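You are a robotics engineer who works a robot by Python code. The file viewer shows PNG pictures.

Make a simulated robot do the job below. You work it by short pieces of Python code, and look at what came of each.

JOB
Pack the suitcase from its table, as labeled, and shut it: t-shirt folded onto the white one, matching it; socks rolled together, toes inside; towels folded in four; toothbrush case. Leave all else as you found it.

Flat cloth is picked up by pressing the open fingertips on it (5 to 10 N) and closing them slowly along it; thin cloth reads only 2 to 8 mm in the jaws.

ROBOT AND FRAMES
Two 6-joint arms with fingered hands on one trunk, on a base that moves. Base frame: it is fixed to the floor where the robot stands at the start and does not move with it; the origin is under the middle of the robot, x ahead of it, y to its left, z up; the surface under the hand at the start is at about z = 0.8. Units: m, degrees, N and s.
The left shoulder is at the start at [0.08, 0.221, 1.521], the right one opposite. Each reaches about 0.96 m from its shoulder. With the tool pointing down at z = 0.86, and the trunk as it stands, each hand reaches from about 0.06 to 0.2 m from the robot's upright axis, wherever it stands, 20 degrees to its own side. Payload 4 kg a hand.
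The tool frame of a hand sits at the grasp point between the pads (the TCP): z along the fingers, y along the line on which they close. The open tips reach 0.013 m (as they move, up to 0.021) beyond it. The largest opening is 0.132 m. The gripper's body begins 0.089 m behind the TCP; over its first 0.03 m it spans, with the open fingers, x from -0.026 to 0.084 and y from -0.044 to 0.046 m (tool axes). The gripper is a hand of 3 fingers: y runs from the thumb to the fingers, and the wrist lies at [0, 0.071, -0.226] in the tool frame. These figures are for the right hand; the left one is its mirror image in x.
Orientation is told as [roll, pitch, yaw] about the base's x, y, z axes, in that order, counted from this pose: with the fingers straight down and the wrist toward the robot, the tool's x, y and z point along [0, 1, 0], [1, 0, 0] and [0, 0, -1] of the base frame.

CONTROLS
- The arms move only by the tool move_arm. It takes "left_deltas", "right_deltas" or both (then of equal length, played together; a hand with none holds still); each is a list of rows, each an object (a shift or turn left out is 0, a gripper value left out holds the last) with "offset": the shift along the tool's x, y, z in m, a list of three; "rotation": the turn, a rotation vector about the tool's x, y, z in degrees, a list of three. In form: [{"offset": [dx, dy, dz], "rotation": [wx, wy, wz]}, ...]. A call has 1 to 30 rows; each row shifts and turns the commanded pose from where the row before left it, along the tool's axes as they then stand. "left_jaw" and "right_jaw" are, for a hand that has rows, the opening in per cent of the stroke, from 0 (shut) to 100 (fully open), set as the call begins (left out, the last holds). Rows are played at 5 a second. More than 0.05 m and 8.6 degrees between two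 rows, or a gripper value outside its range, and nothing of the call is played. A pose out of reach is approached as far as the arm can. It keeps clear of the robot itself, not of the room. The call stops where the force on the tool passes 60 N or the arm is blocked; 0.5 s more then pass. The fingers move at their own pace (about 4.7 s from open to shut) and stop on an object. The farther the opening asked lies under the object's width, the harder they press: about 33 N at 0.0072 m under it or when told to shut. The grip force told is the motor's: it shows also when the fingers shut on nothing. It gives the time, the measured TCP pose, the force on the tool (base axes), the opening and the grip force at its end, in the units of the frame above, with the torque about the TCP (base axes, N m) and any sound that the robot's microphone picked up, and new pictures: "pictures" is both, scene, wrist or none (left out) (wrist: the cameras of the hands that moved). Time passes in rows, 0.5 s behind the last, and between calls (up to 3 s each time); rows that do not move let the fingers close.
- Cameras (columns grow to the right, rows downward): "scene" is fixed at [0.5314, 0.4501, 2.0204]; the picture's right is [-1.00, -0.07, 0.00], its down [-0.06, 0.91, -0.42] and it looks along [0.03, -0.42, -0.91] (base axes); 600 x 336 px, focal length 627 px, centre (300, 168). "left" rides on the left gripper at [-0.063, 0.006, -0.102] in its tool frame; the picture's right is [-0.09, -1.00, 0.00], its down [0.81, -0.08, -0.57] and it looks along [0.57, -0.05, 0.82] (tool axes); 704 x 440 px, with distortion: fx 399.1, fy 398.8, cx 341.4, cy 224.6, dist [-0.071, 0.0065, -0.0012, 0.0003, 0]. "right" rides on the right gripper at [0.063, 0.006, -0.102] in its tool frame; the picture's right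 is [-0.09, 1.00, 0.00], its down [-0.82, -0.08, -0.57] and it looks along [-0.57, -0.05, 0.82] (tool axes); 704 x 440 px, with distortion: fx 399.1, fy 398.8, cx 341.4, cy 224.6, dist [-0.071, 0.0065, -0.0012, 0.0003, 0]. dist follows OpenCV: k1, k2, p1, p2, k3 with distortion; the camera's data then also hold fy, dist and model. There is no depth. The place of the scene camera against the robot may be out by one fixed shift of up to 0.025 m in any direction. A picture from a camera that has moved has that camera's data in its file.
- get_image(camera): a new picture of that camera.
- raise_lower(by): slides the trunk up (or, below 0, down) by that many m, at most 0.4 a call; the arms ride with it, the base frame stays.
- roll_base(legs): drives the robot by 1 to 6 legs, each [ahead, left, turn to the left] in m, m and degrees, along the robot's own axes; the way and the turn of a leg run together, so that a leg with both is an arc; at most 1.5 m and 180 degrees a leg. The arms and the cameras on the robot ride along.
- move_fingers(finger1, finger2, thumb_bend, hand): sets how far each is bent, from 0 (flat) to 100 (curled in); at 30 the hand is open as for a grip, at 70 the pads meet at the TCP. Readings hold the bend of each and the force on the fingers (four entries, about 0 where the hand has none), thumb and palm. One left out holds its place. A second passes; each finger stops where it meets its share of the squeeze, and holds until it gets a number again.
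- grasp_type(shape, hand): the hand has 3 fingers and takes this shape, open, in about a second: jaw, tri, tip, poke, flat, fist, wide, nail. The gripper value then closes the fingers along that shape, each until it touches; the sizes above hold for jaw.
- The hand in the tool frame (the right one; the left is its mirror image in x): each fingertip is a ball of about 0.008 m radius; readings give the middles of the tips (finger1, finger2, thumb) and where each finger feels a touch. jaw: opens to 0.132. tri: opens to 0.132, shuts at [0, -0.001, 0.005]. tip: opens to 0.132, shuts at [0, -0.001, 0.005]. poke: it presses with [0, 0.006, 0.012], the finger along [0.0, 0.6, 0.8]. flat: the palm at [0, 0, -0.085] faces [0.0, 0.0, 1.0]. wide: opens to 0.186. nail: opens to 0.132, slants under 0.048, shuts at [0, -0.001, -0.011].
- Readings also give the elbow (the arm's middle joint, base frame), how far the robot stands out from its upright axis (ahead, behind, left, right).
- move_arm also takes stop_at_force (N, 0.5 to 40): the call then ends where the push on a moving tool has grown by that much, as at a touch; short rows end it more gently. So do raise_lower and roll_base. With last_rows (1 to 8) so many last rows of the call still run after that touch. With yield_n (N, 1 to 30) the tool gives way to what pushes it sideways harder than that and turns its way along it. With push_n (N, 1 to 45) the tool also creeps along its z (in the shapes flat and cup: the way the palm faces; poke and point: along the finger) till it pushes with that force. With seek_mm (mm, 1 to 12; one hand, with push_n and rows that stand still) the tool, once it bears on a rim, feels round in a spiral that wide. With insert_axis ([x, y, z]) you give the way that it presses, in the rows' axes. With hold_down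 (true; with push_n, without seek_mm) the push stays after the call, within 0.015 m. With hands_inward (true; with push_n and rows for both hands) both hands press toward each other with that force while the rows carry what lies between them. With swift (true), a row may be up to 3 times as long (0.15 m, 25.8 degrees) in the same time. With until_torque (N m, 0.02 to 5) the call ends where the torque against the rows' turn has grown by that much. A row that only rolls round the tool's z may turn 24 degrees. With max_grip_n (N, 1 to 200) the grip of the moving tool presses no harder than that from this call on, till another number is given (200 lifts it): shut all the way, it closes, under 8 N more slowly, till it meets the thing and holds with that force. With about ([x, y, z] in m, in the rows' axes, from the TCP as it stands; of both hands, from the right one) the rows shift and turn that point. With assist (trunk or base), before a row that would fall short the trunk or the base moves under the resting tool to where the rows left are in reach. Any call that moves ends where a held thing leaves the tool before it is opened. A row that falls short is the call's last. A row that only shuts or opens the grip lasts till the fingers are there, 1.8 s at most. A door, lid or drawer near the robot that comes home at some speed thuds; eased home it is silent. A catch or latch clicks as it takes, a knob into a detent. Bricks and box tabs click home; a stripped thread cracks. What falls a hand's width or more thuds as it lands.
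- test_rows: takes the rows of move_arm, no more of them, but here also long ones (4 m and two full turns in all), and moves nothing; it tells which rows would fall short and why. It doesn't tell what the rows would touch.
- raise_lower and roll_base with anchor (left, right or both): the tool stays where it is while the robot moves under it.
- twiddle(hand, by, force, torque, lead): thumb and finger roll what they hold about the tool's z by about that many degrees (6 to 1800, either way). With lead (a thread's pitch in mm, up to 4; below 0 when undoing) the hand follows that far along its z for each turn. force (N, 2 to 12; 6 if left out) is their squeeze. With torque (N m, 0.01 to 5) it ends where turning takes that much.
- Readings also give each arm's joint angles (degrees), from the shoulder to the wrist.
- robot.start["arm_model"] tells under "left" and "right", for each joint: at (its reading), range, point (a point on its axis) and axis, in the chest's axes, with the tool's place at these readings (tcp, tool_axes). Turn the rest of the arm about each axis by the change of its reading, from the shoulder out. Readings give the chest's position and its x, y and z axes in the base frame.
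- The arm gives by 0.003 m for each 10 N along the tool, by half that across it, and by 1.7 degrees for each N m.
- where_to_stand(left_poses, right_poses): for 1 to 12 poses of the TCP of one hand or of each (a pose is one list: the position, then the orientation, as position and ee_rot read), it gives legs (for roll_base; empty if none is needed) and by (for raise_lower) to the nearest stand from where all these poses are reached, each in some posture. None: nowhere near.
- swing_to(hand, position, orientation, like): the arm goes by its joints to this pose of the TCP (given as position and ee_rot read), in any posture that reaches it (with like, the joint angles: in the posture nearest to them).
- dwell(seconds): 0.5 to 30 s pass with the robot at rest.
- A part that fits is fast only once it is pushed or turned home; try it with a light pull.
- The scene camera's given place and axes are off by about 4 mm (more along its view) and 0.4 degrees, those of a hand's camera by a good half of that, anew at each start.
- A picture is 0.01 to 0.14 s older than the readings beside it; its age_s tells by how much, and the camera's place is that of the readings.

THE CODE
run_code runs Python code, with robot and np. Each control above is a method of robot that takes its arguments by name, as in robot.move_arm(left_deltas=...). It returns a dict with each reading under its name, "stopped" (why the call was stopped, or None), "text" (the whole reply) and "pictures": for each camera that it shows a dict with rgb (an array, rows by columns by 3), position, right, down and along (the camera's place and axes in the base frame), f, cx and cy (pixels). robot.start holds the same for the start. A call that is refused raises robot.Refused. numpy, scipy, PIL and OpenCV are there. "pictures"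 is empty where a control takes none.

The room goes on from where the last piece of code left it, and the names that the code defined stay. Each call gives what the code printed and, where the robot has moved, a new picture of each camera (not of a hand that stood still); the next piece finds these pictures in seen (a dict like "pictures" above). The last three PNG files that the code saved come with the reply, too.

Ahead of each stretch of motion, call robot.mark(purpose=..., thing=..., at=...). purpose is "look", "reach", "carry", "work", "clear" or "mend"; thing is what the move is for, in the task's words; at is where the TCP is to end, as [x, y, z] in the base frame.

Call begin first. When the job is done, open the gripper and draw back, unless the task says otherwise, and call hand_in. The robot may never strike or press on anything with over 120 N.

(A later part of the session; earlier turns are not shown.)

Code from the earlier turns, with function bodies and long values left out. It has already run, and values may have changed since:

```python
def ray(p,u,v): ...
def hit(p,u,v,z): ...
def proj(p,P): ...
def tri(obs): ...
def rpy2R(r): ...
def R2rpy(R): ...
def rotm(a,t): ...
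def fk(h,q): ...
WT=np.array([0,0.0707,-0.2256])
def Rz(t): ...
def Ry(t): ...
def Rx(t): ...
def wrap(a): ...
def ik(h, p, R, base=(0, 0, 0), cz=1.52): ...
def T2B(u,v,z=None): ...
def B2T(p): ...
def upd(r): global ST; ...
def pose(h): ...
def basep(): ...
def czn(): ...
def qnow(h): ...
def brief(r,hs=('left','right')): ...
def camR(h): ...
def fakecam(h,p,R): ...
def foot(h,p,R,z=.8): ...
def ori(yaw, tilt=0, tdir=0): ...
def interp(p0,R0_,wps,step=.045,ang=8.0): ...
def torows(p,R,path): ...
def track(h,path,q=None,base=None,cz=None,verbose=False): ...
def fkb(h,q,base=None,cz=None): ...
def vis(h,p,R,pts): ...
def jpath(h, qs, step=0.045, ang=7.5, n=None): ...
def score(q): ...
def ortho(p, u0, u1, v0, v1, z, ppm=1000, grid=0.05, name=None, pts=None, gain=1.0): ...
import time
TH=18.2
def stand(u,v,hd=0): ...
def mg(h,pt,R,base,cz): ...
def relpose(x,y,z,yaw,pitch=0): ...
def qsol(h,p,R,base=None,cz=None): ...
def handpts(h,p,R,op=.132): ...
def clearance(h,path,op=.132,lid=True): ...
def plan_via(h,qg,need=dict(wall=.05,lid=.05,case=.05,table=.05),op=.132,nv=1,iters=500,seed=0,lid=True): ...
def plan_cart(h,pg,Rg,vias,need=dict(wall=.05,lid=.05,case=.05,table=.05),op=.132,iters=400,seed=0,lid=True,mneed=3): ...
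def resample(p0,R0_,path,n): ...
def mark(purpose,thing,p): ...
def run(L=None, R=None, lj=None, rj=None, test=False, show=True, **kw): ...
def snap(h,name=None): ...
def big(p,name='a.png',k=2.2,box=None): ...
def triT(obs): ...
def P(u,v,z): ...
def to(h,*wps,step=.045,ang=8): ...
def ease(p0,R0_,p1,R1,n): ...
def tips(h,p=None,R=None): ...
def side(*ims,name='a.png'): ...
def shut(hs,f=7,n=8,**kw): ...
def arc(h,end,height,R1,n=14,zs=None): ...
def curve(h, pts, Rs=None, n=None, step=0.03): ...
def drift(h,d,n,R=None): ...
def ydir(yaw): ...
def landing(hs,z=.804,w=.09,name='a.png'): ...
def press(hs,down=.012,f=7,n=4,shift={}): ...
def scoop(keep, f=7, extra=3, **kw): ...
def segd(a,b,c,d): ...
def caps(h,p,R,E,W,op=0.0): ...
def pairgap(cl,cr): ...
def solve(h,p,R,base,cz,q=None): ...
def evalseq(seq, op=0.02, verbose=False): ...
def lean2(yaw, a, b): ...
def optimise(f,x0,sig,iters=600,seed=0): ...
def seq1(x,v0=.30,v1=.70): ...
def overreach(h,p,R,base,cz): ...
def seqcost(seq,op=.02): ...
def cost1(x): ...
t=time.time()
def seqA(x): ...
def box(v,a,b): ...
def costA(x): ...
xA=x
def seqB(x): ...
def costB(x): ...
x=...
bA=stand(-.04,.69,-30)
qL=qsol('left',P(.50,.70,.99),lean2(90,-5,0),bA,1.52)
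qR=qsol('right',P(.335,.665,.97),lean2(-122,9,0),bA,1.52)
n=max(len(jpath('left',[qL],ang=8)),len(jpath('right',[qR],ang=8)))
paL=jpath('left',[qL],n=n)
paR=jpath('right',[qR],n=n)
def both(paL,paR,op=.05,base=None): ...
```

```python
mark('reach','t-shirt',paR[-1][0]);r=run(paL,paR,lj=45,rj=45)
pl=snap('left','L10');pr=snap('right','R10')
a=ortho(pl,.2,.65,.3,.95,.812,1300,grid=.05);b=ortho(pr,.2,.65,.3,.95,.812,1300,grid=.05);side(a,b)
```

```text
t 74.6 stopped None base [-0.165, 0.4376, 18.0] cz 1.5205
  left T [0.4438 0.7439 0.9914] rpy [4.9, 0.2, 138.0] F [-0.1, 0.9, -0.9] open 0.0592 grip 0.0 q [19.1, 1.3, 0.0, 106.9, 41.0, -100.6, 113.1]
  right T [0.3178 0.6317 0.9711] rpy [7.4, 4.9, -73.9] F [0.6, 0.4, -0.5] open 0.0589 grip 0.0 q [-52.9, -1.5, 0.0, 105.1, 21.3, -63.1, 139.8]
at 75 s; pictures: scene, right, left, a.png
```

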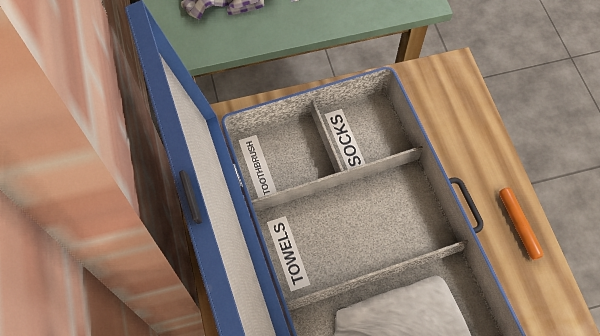

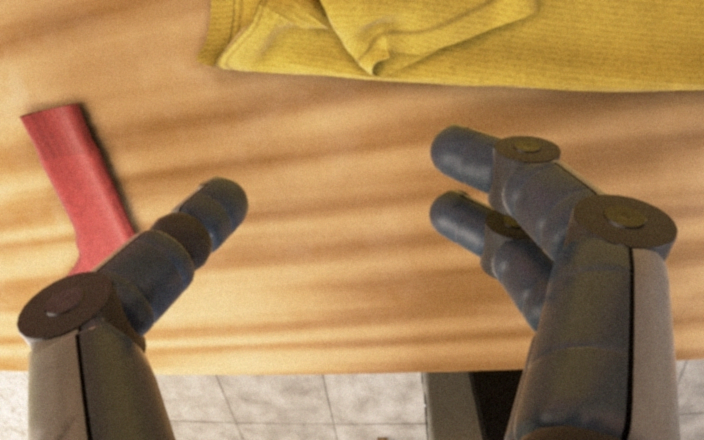

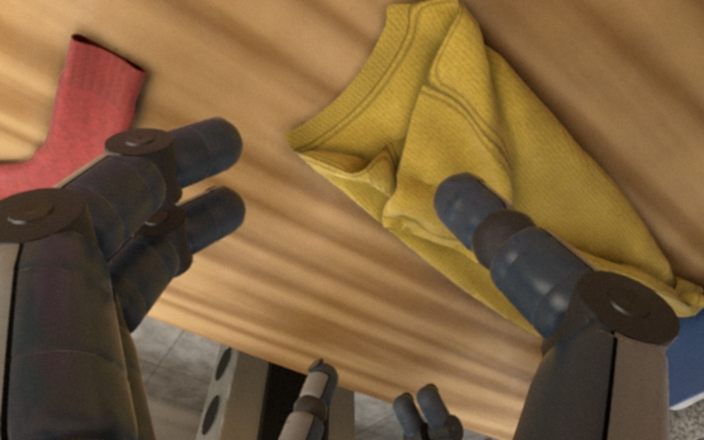

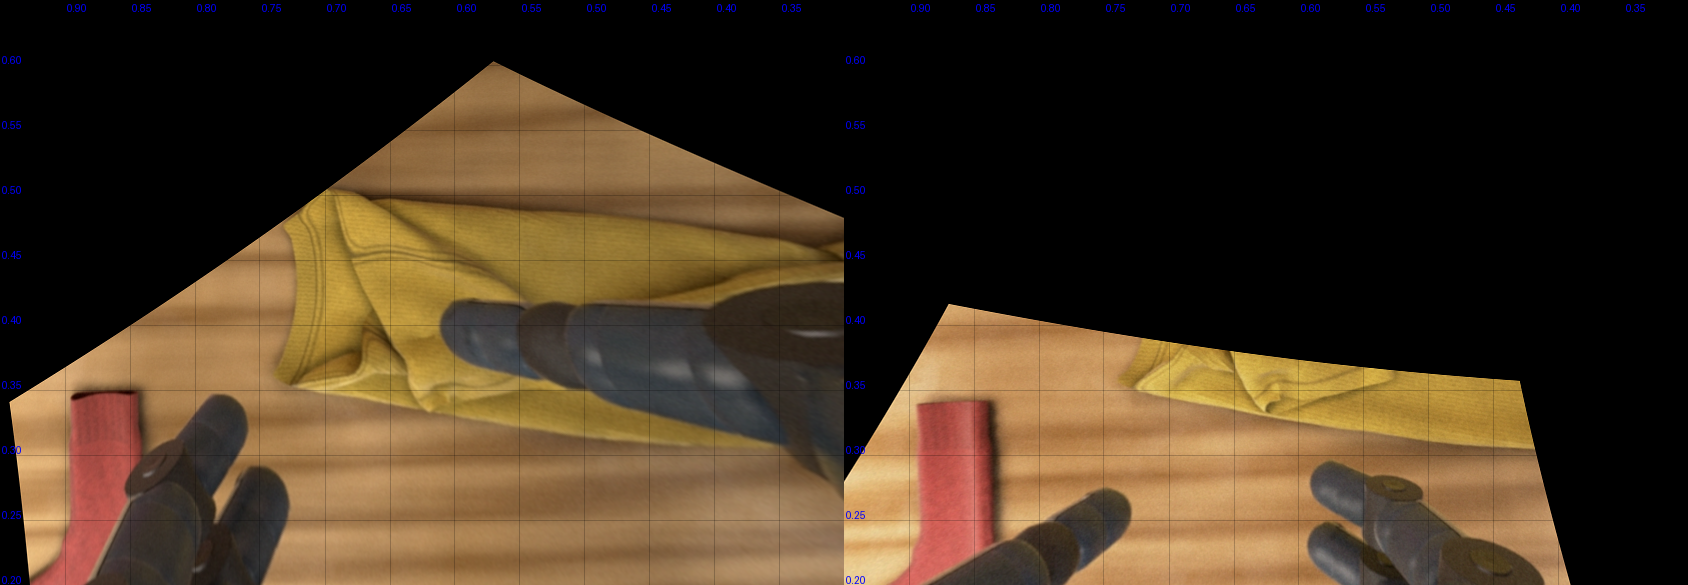

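```python
def vedge(obs):
    A=[];b=[]
    for p,u,v in obs:
        d=B2T(ray(p,u,v))[:2];n=np.array([-d[1],d[0]]);n/=np.linalg.norm(n);A.append(n);b.append(n@B2T(p['position'])[:2])
    return np.linalg.lstsq(np.array(A),np.array(b),rcond=None)[0]
print('black edge',vedge([(pl,264,400),(pr,477,410)]),'front-left',vedge([(pl,232,400),(pr,428,410)]),B2T([*basep()[:2],0]))
big(pl,'a.png',4,(150,300,450,440));big(pr,'b.png',4,(350,340,600,440))
```

```text
black edge [-0.0597  0.5388] front-left [-0.0381  0.5972] [-0.0201  0.4672  0.    ]
at 75 s; pictures: a.png, b.png
```

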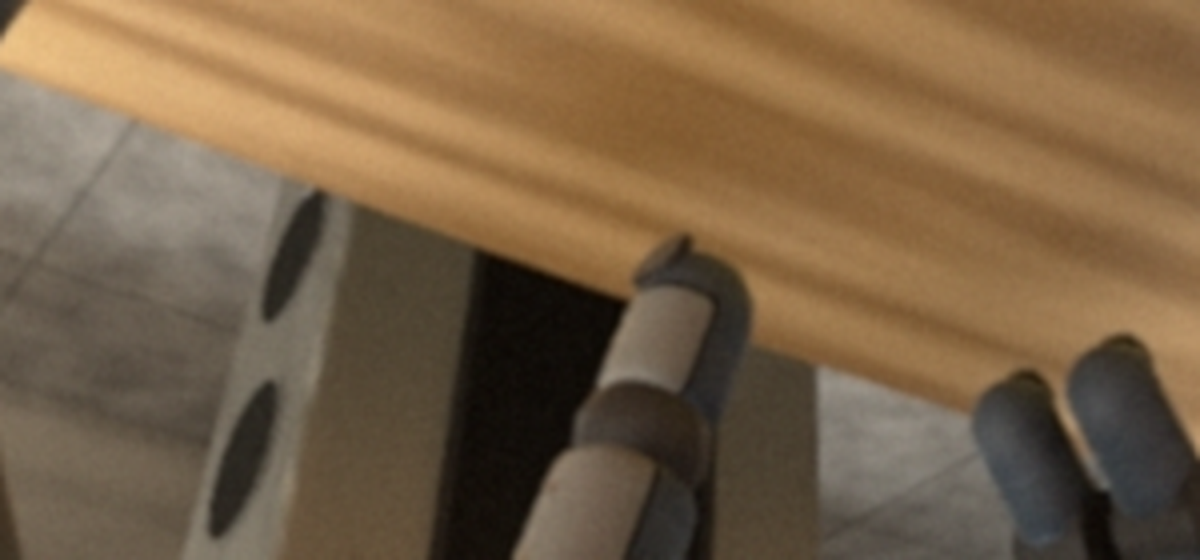

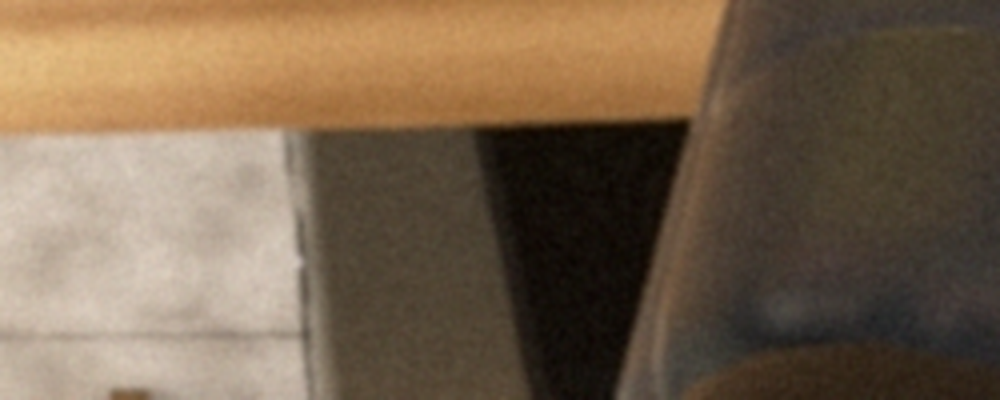

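```python
def leg_to(b1,b0=None):
    b0=b0 or basep();th=np.radians(wrap(b1[2]-b0[2]));d=(Rz(-b0[2])@np.array([b1[0]-b0[0],b1[1]-b0[1],0]))[:2]
    if abs(th)>1e-4: d=(Rz(-np.degrees(th)/2)@np.array([*d,0]))[:2]/np.sinc(th/2/np.pi)
    return [float(d[0]),float(d[1]),float(np.degrees(th))]
def drive(u,v,hd=0,purpose='reach',thing='',h='right',**kw):
    b1=stand(u,v,hd);b0=basep();p=pose(h)[0];p1=np.array([b1[0],b1[1],0])+Rz(b1[2]-b0[2])@(p-np.array([b0[0],b0[1],0]))
    mark(purpose,thing,p1);r=upd(robot.roll_base(legs=[leg_to(b1)],**kw));brief(r);print('  base T',B2T([*basep()[:2],0])[:2],round(basep()[2]-TH,1));return r
r=drive(-.045,.69,-30,thing='t-shirt')
pl=snap('left','L11');pr=snap('right','R11')
a=ortho(pl,.25,.6,.5,.85,.812,2200,grid=.02);b=ortho(pr,.25,.6,.5,.85,.812,2200,grid=.02);side(a,b)
```

```text
t 77.0 stopped None base [-0.2586, 0.6454, -12.1] cz 1.5205
  left T [0.4955 0.7006 0.9912] rpy [4.9, 0.2, 107.7] F [0.0, 0.6, -0.4] open 0.0592 grip 0.1 q [19.2, 1.2, 0.0, 106.9, 41.1, -100.6, 113.0]
  right T [0.3301 0.667  0.9713] rpy [7.4, 4.9, -104.0] F [0.4, 0.2, 0.0] open 0.0589 grip 0.0 q [-53.0, -1.5, 0.0, 105.1, 21.3, -63.2, 139.8]
  base T [-0.0441  0.6939] -30.3
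at 77 s; pictures: scene, right, left, a.png
```

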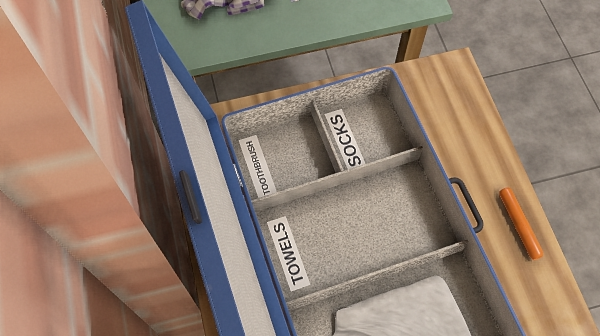

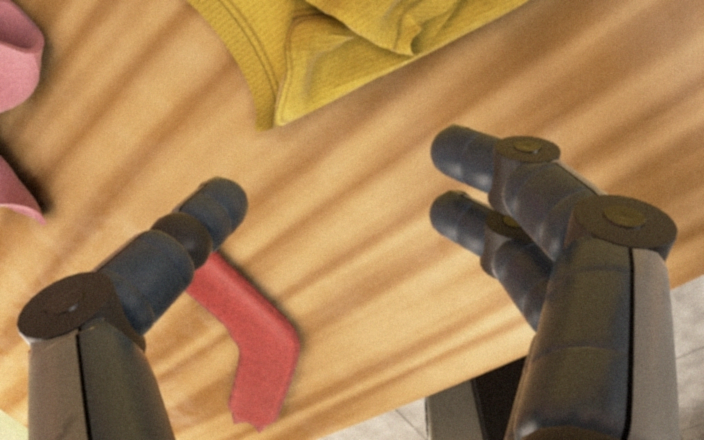

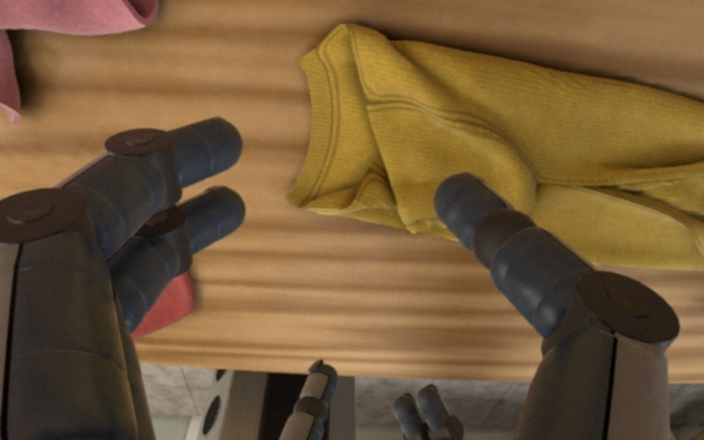

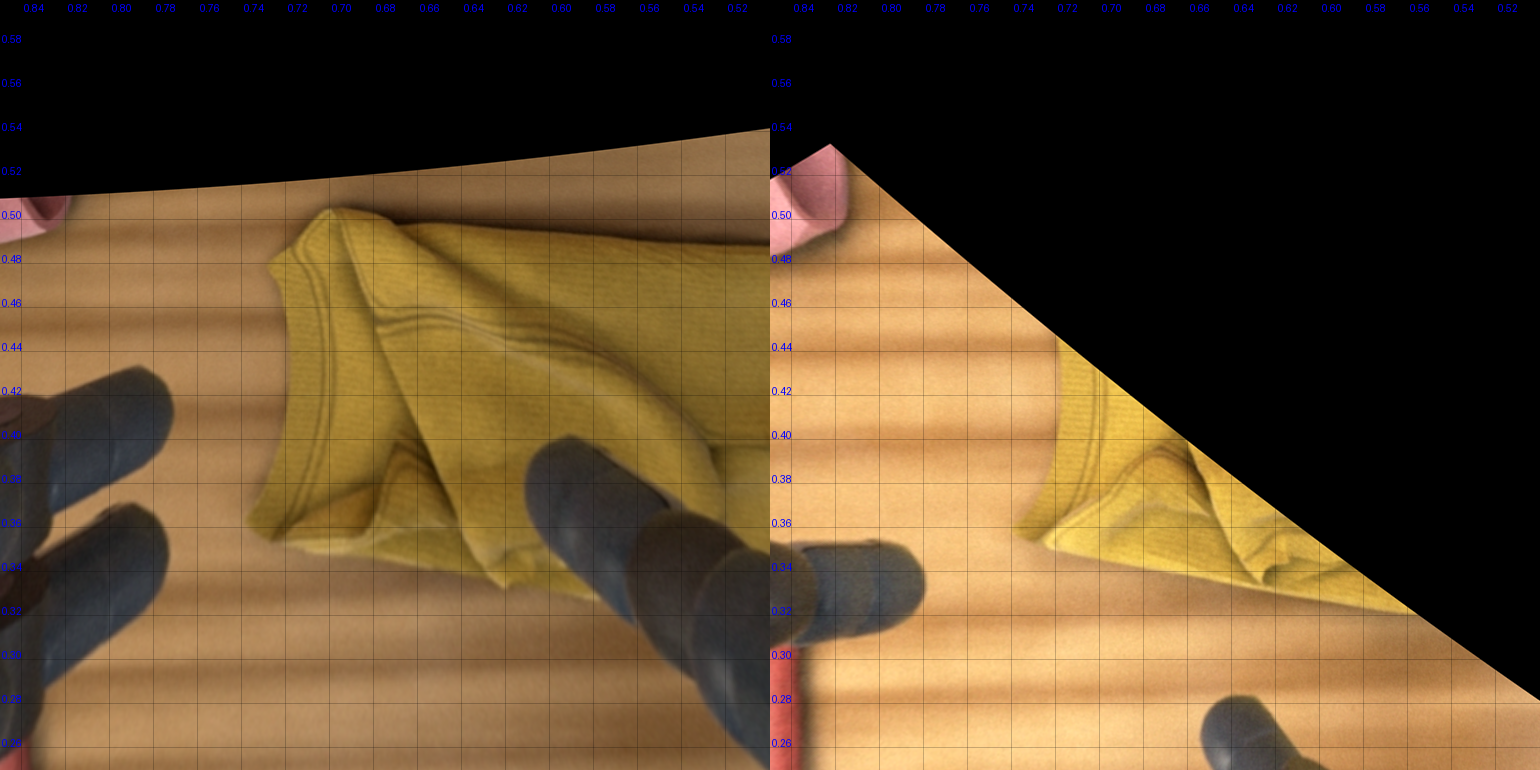

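```python
gL=(.481,.675);gR=(.363,.684);RL=lean2(92,-7,0);RR=lean2(-118,9,0)
paL=ease(*pose('left'),P(*gL,.85),RL,8);paR=ease(*pose('right'),P(*gR,.85),RR,8)
print(both(paL,paR,.04),both([(P(*gL,.82),RL)],[(P(*gR,.82),RR)],.04))
if run(paL,paR,test=True):
    mark('reach','t-shirt',paR[-1][0]);r=run(paL,paR,lj=27,rj=27);landing(['left','right'],.812)
```

```text
[0.055, 0.054, 0.053, 0.052, 0.051, 0.046, 0.039, 0.037] [0.037]
every row is in reach
t 79.3 stopped None base [-0.2586, 0.6453, -12.1] cz 1.5205
  left T [0.4806 0.6739 0.8503] rpy [6.9, -0.4, 110.2] F [0.3, 1.3, 0.9] open 0.0357 grip 0.0 q [15.0, 0.7, 0.0, 83.8, 40.2, -79.9, 104.2]
  right T [0.363  0.683  0.8499] rpy [8.1, 4.2, -99.6] F [0.1, 0.2, -0.1] open 0.0357 grip 0.2 q [-53.0, 5.8, 0.0, 76.5, 30.0, -45.9, 123.7]
left [[0.491, 0.701, 0.844], [0.467, 0.7, 0.847], [0.481, 0.647, 0.847]]
right [[0.362, 0.655, 0.845], [0.342, 0.667, 0.841], [0.376, 0.706, 0.848]]
at 79 s; pictures: scene, right, left, a.png
```

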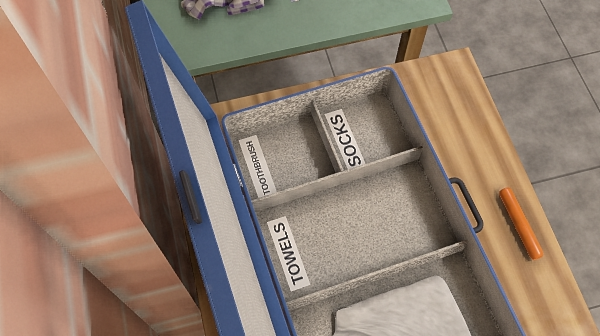

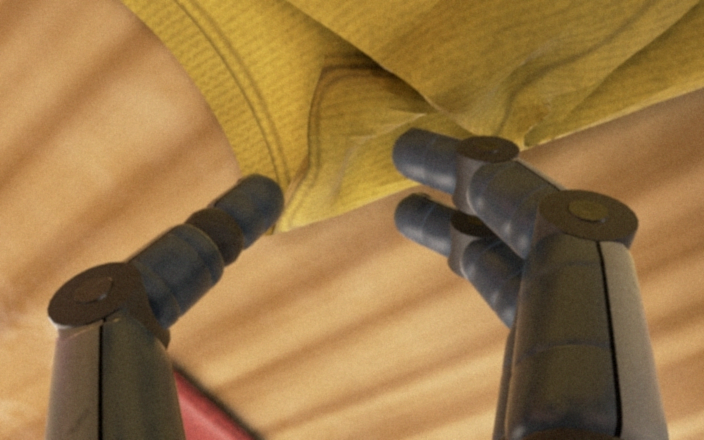

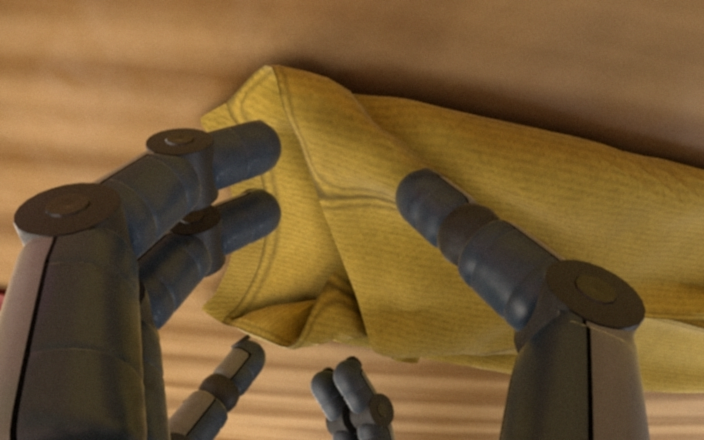

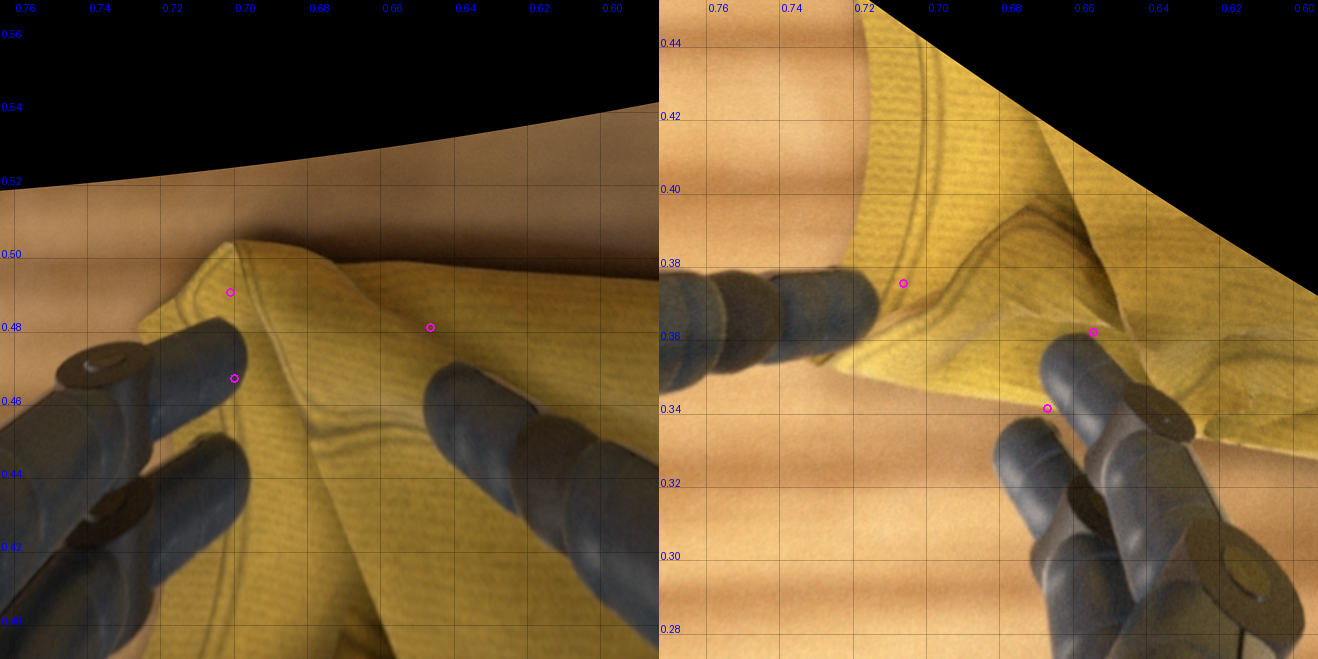

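```python
RR=ori(-118,7,-40);RL=lean2(92,-6,0)
paL=ease(*pose('left'),P(.480,.674,.832),RL,3);paR=ease(*pose('right'),P(.365,.684,.832),RR,3);print(both(paL,paR,.04),tips('right',*paR[-1]))
mark('work','t-shirt',P(.366,.683,.82));r=run(paL,paR,show=False)
r=press(['left','right'],down=.006,f=8);r=scoop({'left':None,'right':None},f=8)
```

```text
[0.033, 0.026, 0.023] [[0.3638 0.6553 0.8292]
 [0.343  0.6674 0.8255]
 [0.3775 0.7072 0.8279]]
t 82.1 stopped None base [-0.2586, 0.6453, -12.1] cz 1.5207
  left T [0.4792 0.6735 0.8168] rpy [5.8, 0.3, 110.2] F [-1.4, 1.1, 10.5] open 0.0363 grip 0.1 q [15.1, 1.4, 0.0, 77.1, 41.6, -74.5, 99.2]
  right T [0.3661 0.6825 0.8165] rpy [6.6, -1.2, -99.7] F [0.1, 0.1, 4.6] open 0.036 grip 0.0 q [-53.9, 11.2, 0.0, 65.1, 27.2, -44.5, 124.8]
t 86.0 stopped None base [-0.2586, 0.6453, -12.1] cz 1.5206
  left T [0.4787 0.6736 0.8151] rpy [5.9, 0.1, 110.2] F [-2.6, 0.8, 8.3] open 0.005 grip 32.9 q [15.0, 1.5, 0.0, 76.7, 41.5, -74.3, 99.2]
  right T [0.3677 0.6823 0.8161] rpy [6.9, -1.3, -99.8] F [1.5, 0.0, 8.0] open 0.0003 grip 32.9 q [-53.9, 11.4, 0.0, 64.8, 27.1, -44.2, 124.8]
   [[-0.0122, -0.0006, 0.0041], [0.013, -0.0036, 0.0034], [0.0, -0.0142, 0.0011]]
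   [[0.0115, 0.0077, 0.0052], [-0.0109, 0.0089, 0.0038], [-0.0003, -0.0058, 0.0039]]
at 86 s; pictures: scene, right, left
```

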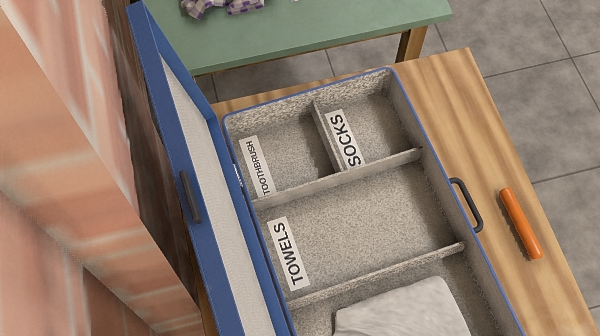

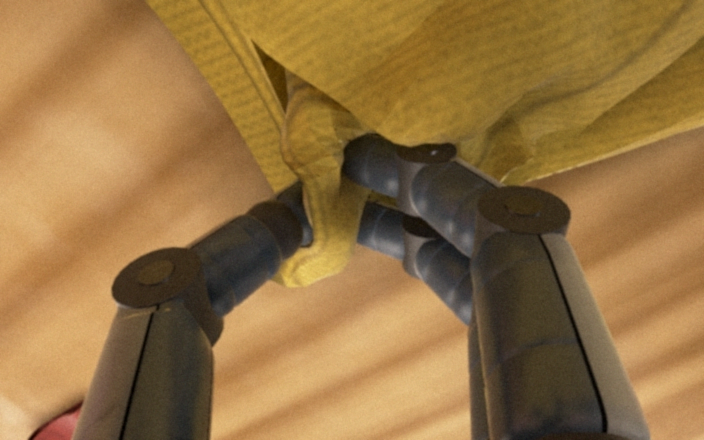

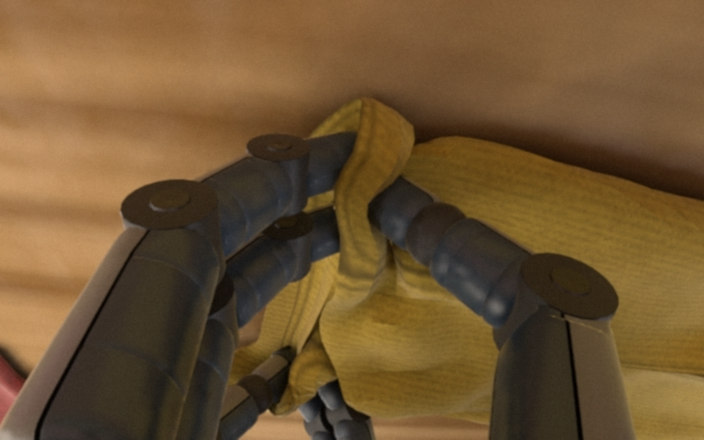

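```python
K=[(.715,.835,0,.3,.4),(.735,.865,0,.6,.9),(.66,.935,.2,1,1),(.545,.965,.5,1,1),(.44,.925,.8,1,1),(.378,.85,1,1,1)]
paL=curve('left',[(.479-.016*w,v-.006,z) for v,z,s,o,w in K],[lean2(92,-6-2*o,18*s) for v,z,s,o,w in K],n=22)
paR=curve('right',[(.3677-.03*w,v+.002,z) for v,z,s,o,w in K],[lean2(-118,6+8*o,-3+18*s) for v,z,s,o,w in K],n=22)
print(both(paL,paR,0),track('left',paL),track('right',paR),clearance('left',paL,0.02),clearance('right',paR,0.02))
if run(paL,paR,test=True):
    mark('work','t-shirt',paR[-1][0]);r=run(paL,paR);print(r['left_fingertips'],r['right_fingertips'])
    pl=snap('left','L12');pr=snap('right','R12')
    a=ortho(pl,.2,.55,.2,.6,.82,2000,grid=.02);b=ortho(pr,.2,.55,.2,.6,.82,2000,grid=.02);side(a,b)
```

```text
unreachable {'margin': -99, 'jump': np.float64(17.3), 'umax': np.float64(0.558), 'q': array([-22.,  41.,  28.,  22., -56., 136.])} {'margin': np.float64(32.5), 'jump': np.float64(7.0), 'umax': np.float64(0.441), 'q': array([  0.,   5.,  72.,  61., -82.,  74.])} {'wall': 0.223, 'lid': 0.081, 'case': 0.056, 'table': 0.01} {'wall': 0.373, 'lid': 0.223, 'case': 0.079, 'table': 0.01}
left hand would fall short: row 22 (row 22: the arm is stretched; short by 0.019 m and 1.0 degrees; the last pose is in reach with the trunk moved by -0.15 m; with assist the robot looks for a place from which the rows are in reach)
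left fingertips at the last pose, as now bent (base frame): [[0.334, 0.503, 0.841], [0.312, 0.492, 0.843], [0.327, 0.486, 0.84]]
right fingertips at the last pose, as now bent (base frame): [[0.212, 0.459, 0.84], [0.188, 0.462, 0.838], [0.202, 0.474, 0.844]]
at 88 s; pictures: scene
```

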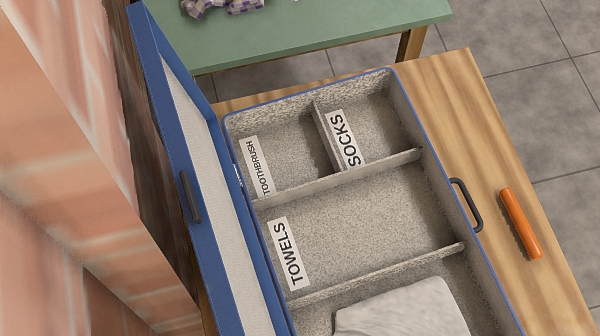

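```python
paL=curve('left',[(.479-.016*w,v-.006,z) for v,z,s,o,w in K],[lean2(92,-6-2*o,4*s) for v,z,s,o,w in K],n=22)
paR=curve('right',[(.3677-.03*w,v+.002,z) for v,z,s,o,w in K],[lean2(-118,6+8*o,-3+10*s) for v,z,s,o,w in K],n=22)
print(both(paL,paR,0),track('left',paL),track('right',paR))
if run(paL,paR,test=True):
    mark('work','t-shirt',paR[-1][0]);r=run(paL,paR);print(r['left_fingertips'],r['right_fingertips'])
    pl=snap('left','L12');pr=snap('right','R12')
    a=ortho(pl,.2,.55,.2,.6,.82,2000,grid=.02);b=ortho(pr,.2,.55,.2,.6,.82,2000,grid=.02);side(a,b)
```

```text
[0.026, 0.034, 0.029, 0.025, 0.025, 0.027, 0.033, 0.039, 0.045, 0.052, 0.054, 0.054, 0.054, 0.055, 0.055, 0.055, 0.055, 0.056, 0.056, 0.056, 0.056, 0.056] {'margin': np.float64(23.7), 'jump': np.float64(12.9), 'umax': np.float64(0.558), 'q': array([-19.,  34.,  36.,  36., -50., 126.])} {'margin': np.float64(33.8), 'jump': np.float64(6.0), 'umax': np.float64(0.441), 'q': array([ -3.,   2.,  78.,  54., -77.,  76.])}
every row is in reach
t 92.6 stopped None base [-0.2586, 0.6453, -12.1] cz 1.5205
  left T [0.4609 0.3723 0.8447] rpy [8.2, -4.5, 109.6] F [-4.4, 0.4, -0.1] open 0.0047 grip 32.9 q [-19.5, 33.4, 0.0, 36.4, 35.8, -50.1, 125.8]
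  right T [0.3368 0.3794 0.8475] rpy [9.2, 12.7, -99.1] F [4.8, 1.3, -0.2] open 0.0 grip 33.1 q [-3.3, 1.0, 0.0, 79.1, 54.4, -76.8, 76.1]
[[-0.0122, -0.0006, 0.0041], [0.013, -0.0036, 0.0034], [0.0, -0.0142, 0.0011]] [[0.0117, 0.0069, 0.0057], [-0.0125, 0.0079, 0.0041], [0.0007, -0.0053, 0.0036]]
at 93 s; pictures: scene, right, left, a.png
```

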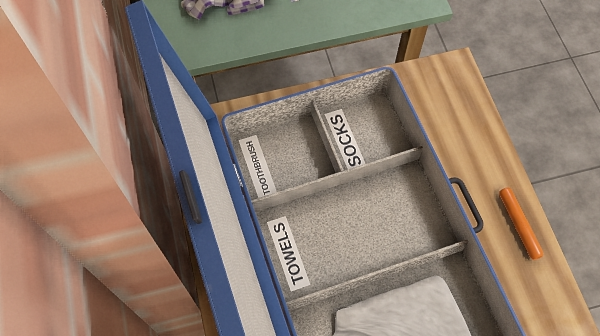

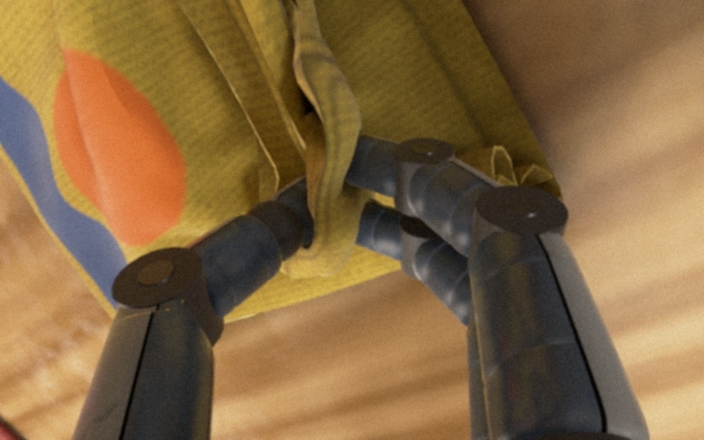

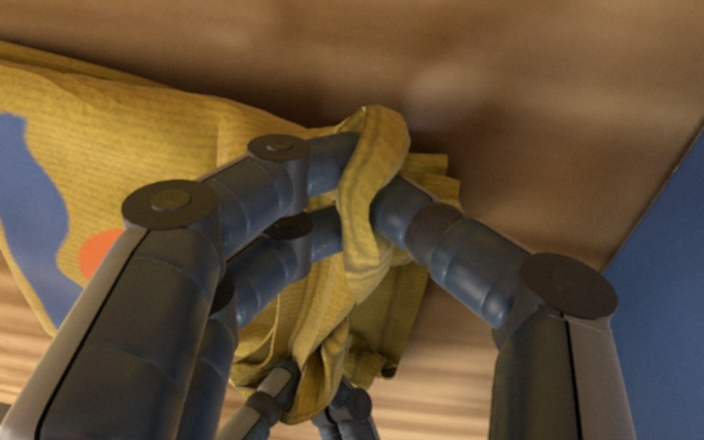

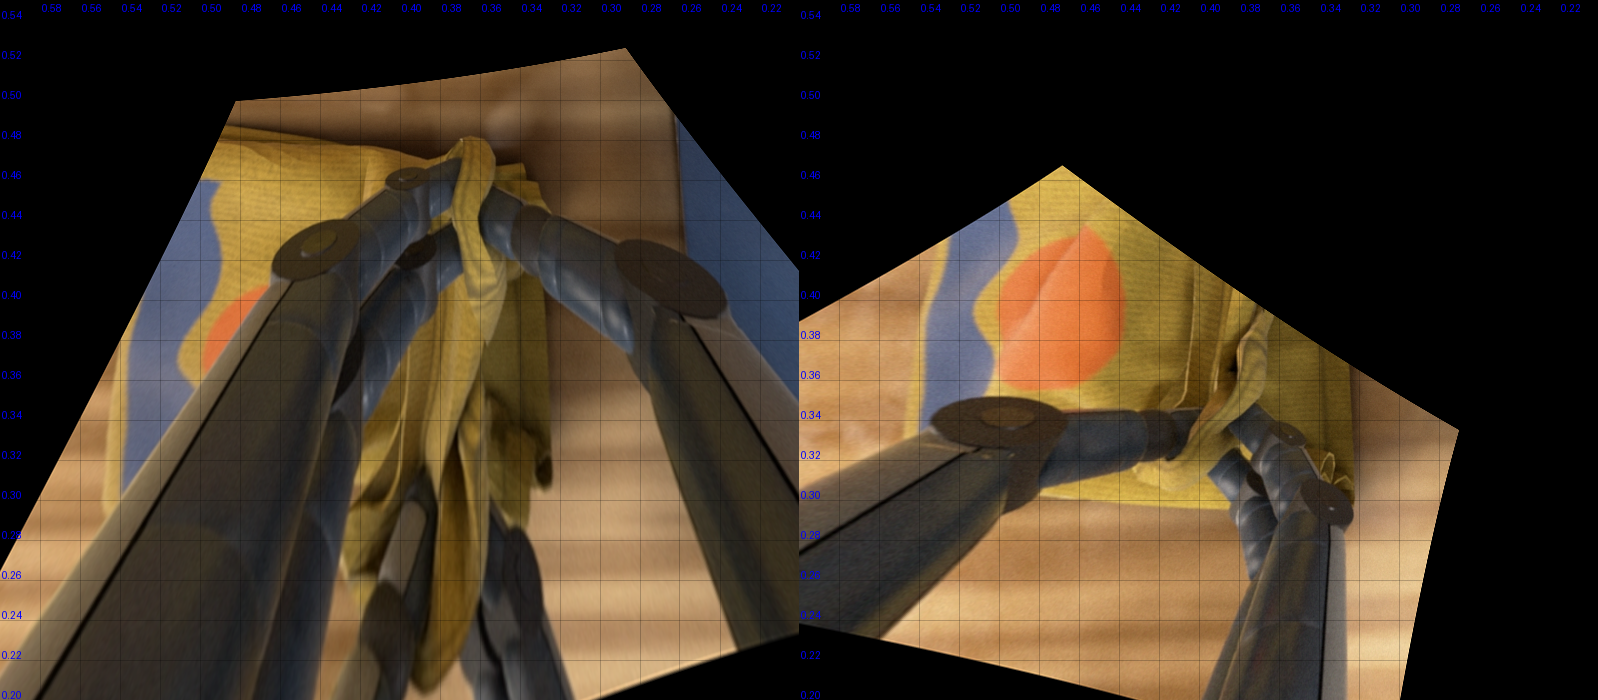

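```python
paL=drift('left',(-.004,-.02,.0),5);paR=drift('right',(.003,-.02,0.),5)
paL+=interp(*paL[-1],[(P(.462,.345,.88),None)],.02);paR+=interp(*paR[-1],[(P(.337,.352,.882),None)],.02)
paL+=ease(*paL[-1],P(.475,.53,.99),lean2(90,-6,-8),8);paR+=ease(*paR[-1],P(.33,.54,.97),lean2(-122,8,-8),8)
print(len(paL),len(paR),both(paL,paR,.05),track('left',paL),track('right',paR),clearance('left',paL,0.06),clearance('right',paR,0.06))
if run(paL,paR,test=True):
    mark('clear','t-shirt',paR[-1][0]);r=run(paL,paR,lj=36,rj=36)
    pl=snap('left','L13');pr=snap('right','R13')
    a=ortho(pl,.2,.55,.24,.64,.825,2000,grid=.02);b=ortho(pr,.2,.55,.24,.64,.825,2000,grid=.02);side(a,b)
```

```text
15 15 [0.054, 0.053, 0.052, 0.051, 0.049, 0.053, 0.057, 0.057, 0.058, 0.06, 0.062, 0.064, 0.065, 0.066, 0.066] {'margin': np.float64(8.3), 'jump': np.float64(12.5), 'umax': np.float64(0.558), 'q': array([ -0.,   7.,  98.,  43., -82., 126.])} {'margin': np.float64(32.0), 'jump': np.float64(9.5), 'umax': np.float64(0.42), 'q': array([-38.,  -4., 109.,  23., -73., 125.])} {'wall': 0.224, 'lid': 0.084, 'case': 0.043, 'table': 0.028} {'wall': 0.408, 'lid': 0.223, 'case': 0.065, 'table': 0.023}
every row is in reach
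t 100.9 stopped None base [-0.2586, 0.6453, -12.1] cz 1.5205
  left T [0.4763 0.5298 0.9905] rpy [5.9, 7.8, 108.9] F [-0.3, 1.5, -0.7] open 0.0487 grip 0.1 q [-0.4, 6.1, 0.0, 99.1, 42.8, -82.2, 126.1]
  right T [0.3298 0.5413 0.9687] rpy [10.9, -2.6, -103.8] F [0.8, 0.7, 0.8] open 0.0468 grip 0.0 q [-38.6, -4.5, 0.0, 109.2, 22.8, -73.2, 125.6]
at 101 s; pictures: scene, right, left, a.png
```

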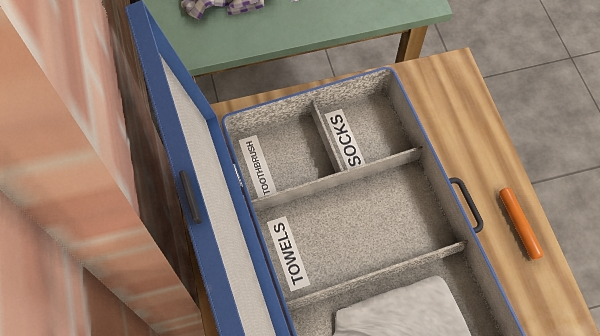

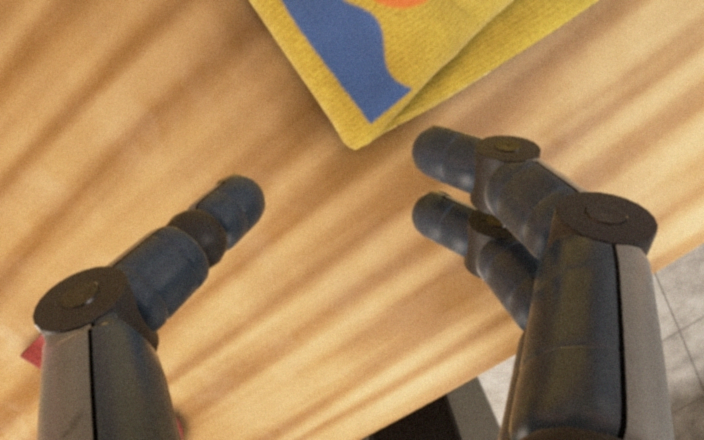

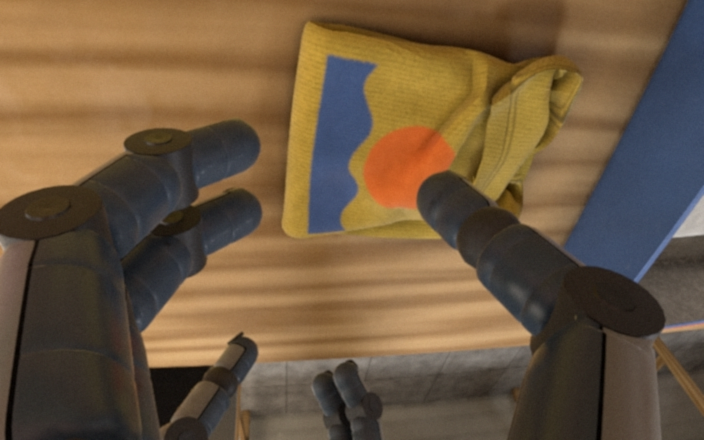

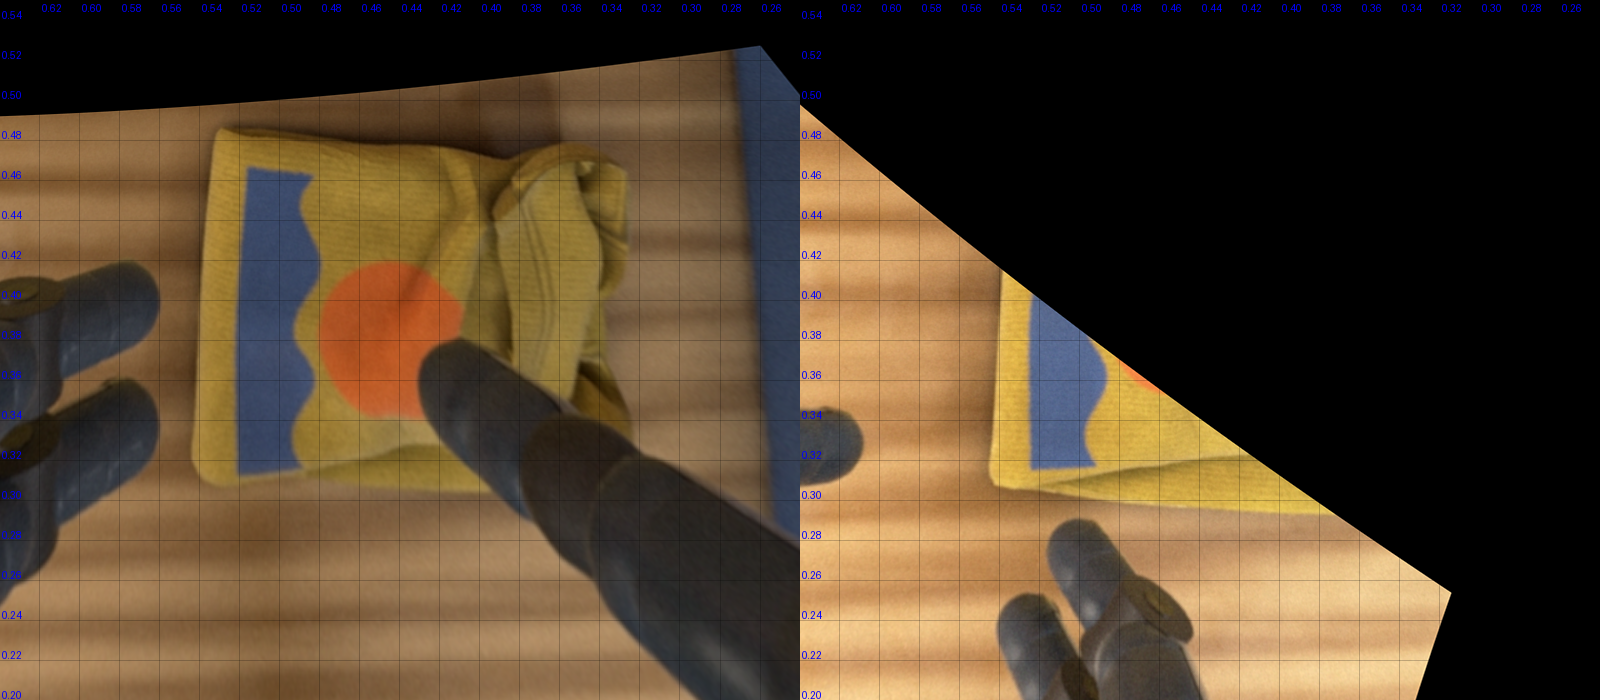

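```python
b0=basep();HW=.0615
def pk(u,v,z,a,x,ln,tw):
    d=ydir(a)*HW
    return (P(u+d[0],v+d[1],z),Rz(a)@lean2(x[2]+x[4]*tw,-x[6]-x[9]*min(1,3*tw),-ln)),(P(u-d[0],v-d[1],z),Rz(a)@lean2(x[3]+x[5]*tw,x[7]+x[10]*min(1,3*tw),-ln))
def seqB(x):
    b1=stand(-.04,x[0],x[1]);out=[];dh=x[1]+30.3
    for u,v,z,a,ln,tw in[(.397,.515,.818,4,x[11],0),(.397,.46,.95,4,x[8],0),(.397,.44,1.08,(95-dh)*.5,x[8],.3),(x[12],x[13],1.15,95-dh,x[8],.6)]:
        out.append((b0,1.52,*pk(u,v,z,a,x,ln,tw)))
    for u,v,z,a,ln,tw in[(.545,.117,1.14,95,x[8],1),(.545,.117,1.04,95,x[8],1),(.44,.107,.96,95,x[8],1),(.33,.096,.865,95,20,1)]:
        out.append((b1,1.52,*pk(u,v,z,a,x,ln,tw)))
    return out
def costB(x): return seqcost(seqB(x),.03)+.012*(abs(x[4])+abs(x[5]))+.02*(abs(x[6])+abs(x[7]))+.005*(abs(x[9])+abs(x[10]))+.008*(abs(x[2]-90)+abs(x[3]+90))+.1*(box(x[1],-15,22)+box(x[2],60,115)+box(x[3],-125,-70)+box(x[6],-7,7)+box(x[7],-7,7)+box(x[8],5,40)+box(x[11],0,15))+.5*abs(x[0]-.1)+abs(x[12]-.42)+abs(x[13]-.42)
res=[]
for sd in range(5):
    x,c=optimise(costB,[-.05,12,75,-122,-10,-10,5,6,25,2,4,8,.42,.42],[.05,6,6,6,6,6,2,2,5,3,3,3,.02,.03],900,sd);print(round(c,2),x.round(2),np.round(evalseq(seqB(x),.03),3));res.append((c,x))
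xB=min(res,key=lambda t:t[0])[1];evalseq(seqB(xB),.03,True)
```

```text
-2.24 [  -0.1    20.33   77.91 -124.44    0.34  -16.17    2.23    5.46   37.74    6.35    7.76    4.66    0.44    0.46] [15.027  0.035 42.231  0.059]
-2.18 [  -0.12   19.22   87.17 -124.78   -3.31  -16.41    1.64    5.48   39.96   19.81    1.12   14.44    0.43    0.53] [14.803  0.035 40.272  0.042]
-2.32 [  -0.11   21.05   73.29 -123.52    0.52   -3.97    3.86    5.14   40.02    0.44   12.14    3.33    0.43    0.48] [15.321  0.036 46.323  0.061]
-2.36 [  -0.16   21.08   83.62 -124.38   -1.48   -4.96    2.88    4.72   40.03   -0.23    8.88    1.1     0.48    0.47] [15.09   0.036 49.126  0.053]
-2.37 [  -0.16   21.6    81.09 -124.58   -0.13   -5.4     1.73    5.92   38.92   -0.45   10.64    5.7     0.47    0.45] [15.064  0.036 42.585  0.054]
[ -5.   7.  69.  47. -60. 102.] [-31.  -1.  80.  35. -56. 105.] 0.036
[  1.  -0.  86.  80. -63.  87.] [-43.  -3. 101.  -8. -72. 125.] 0.036
[ -6.  -8. 115.  55. -48. 122.] [-31.  -9. 127.  11. -83.  95.] 0.054
[ -8.  -4. 124.  22. -44. 157.] [ -20.    7.  122.   29. -100.   74.] 0.057
[ -7.   7. 110.  24. -41. 153.] [-16.  16. 107.  31. -95.  70.] 0.06
[ -7.   3.  97.  37. -27. 138.] [-16.  11.  97.  31. -82.  62.] 0.06
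[ -4. -12.  99.  65. -21. 108.] [-25.  -3. 100.  29. -68.  65.] 0.06
[ -1. -19.  98.  44. -29. 125.] [-30.  -7.  91.  40. -68.  67.] 0.059
at 101 s; pictures: none, as the robot has not moved
```

```python
def costB2(x): return costB(x)+20*box(x[0],-.06,.2)
res=[]
for sd in range(4):
    x,c=optimise(costB2,[-.05,18,75,-124,-5,-8,3,5,35,2,8,5,.44,.45],[.03,4,5,5,5,5,2,2,5,3,3,3,.02,.03],900,sd);print(round(c,2),x.round(2),np.round(evalseq(seqB(x),.03),3));res.append((c,x))
xB=min(res,key=lambda t:t[0])[1];evalseq(seqB(xB),.03,True)
```

```text
-2.2 [  -0.06   19.74   79.77 -124.22   -5.52  -18.42    4.35    3.15   39.95   10.09    6.87    6.99    0.42    0.46] [14.984  0.035 40.535  0.066]
-2.3 [  -0.06   17.84   74.   -123.78   -4.76   -2.84    3.55    4.98   39.49    5.35   21.68    5.66    0.43    0.44] [14.956  0.035 42.611  0.067]
-2.15 [  -0.06   21.69   78.78 -124.24   -9.03  -17.37    4.76    2.84   34.89   -0.7    11.96    3.08    0.43    0.48] [14.861  0.035 39.431  0.073]
-2.27 [  -0.06   20.68   66.78 -124.4    -0.15   -8.2     5.03    3.85   38.41    1.24   18.57    7.24    0.43    0.42] [15.319  0.035 38.738  0.071]
[ -3.   9.  66.  48. -66.  95.] [-31.   0.  79.  35. -57. 105.] 0.035
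[  2.   2.  83.  80. -69.  82.] [-44.  -2. 101.  -8. -74. 125.] 0.035
[ -2.  -6. 113.  65. -56. 115.] [-26. -14. 129.  19. -74.  84.] 0.08
[-10.  -9. 128.  29. -43. 151.] [ -11.   -0.  127.   43. -100.   61.] 0.08
[-12.   3. 114.  29. -41. 148.] [  -5.    9.  114.   45. -100.   55.] 0.08
[-12.  -1. 100.  44. -27. 130.] [ -5.   4. 102.  45. -88.  44.] 0.08
[-11. -16. 102.  73. -20. 100.] [-11. -12. 106.  44. -75.  39.] 0.08
[-11. -23. 100.  51. -27. 121.] [-13. -16.  96.  51. -79.  41.] 0.082
at 101 s; pictures: none, as the robot has not moved
```

```python
RL=lean2(80,-4,-5);RR=lean2(-118,4,-5)
gL=(.458,.517);gR=(.335,.523)
paL=ease(*pose('left'),P(*gL,.852),RL,7);paR=ease(*pose('right'),P(*gR,.852),RR,7);print(both(paL,paR,.04))
if run(paL,paR,test=True):
    mark('reach','t-shirt',paR[-1][0]);r=run(paL,paR,lj=26,rj=26);landing(['left','right'],.815)
```

```text
[0.065, 0.06, 0.053, 0.044, 0.037, 0.031, 0.029]
every row is in reach
t 102.9 stopped None base [-0.2586, 0.6453, -12.1] cz 1.5205
  left T [0.4583 0.5165 0.8524] rpy [2.9, 5.7, 98.2] F [-0.5, 0.0, 0.0] open 0.0338 grip 0.0 q [-4.1, 7.5, 0.0, 74.9, 45.5, -69.4, 103.6]
  right T [0.3349 0.5231 0.8518] rpy [5.8, -2.4, -100.1] F [0.6, 0.5, 0.8] open 0.0338 grip 0.1 q [-33.0, -0.9, 0.0, 86.3, 32.6, -63.7, 109.7]
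left [[0.474, 0.538, 0.845], [0.45, 0.543, 0.846], [0.453, 0.491, 0.852]]
right [[0.333, 0.495, 0.849], [0.313, 0.507, 0.847], [0.347, 0.546, 0.846]]
at 103 s; pictures: scene, right, left, a.png
```

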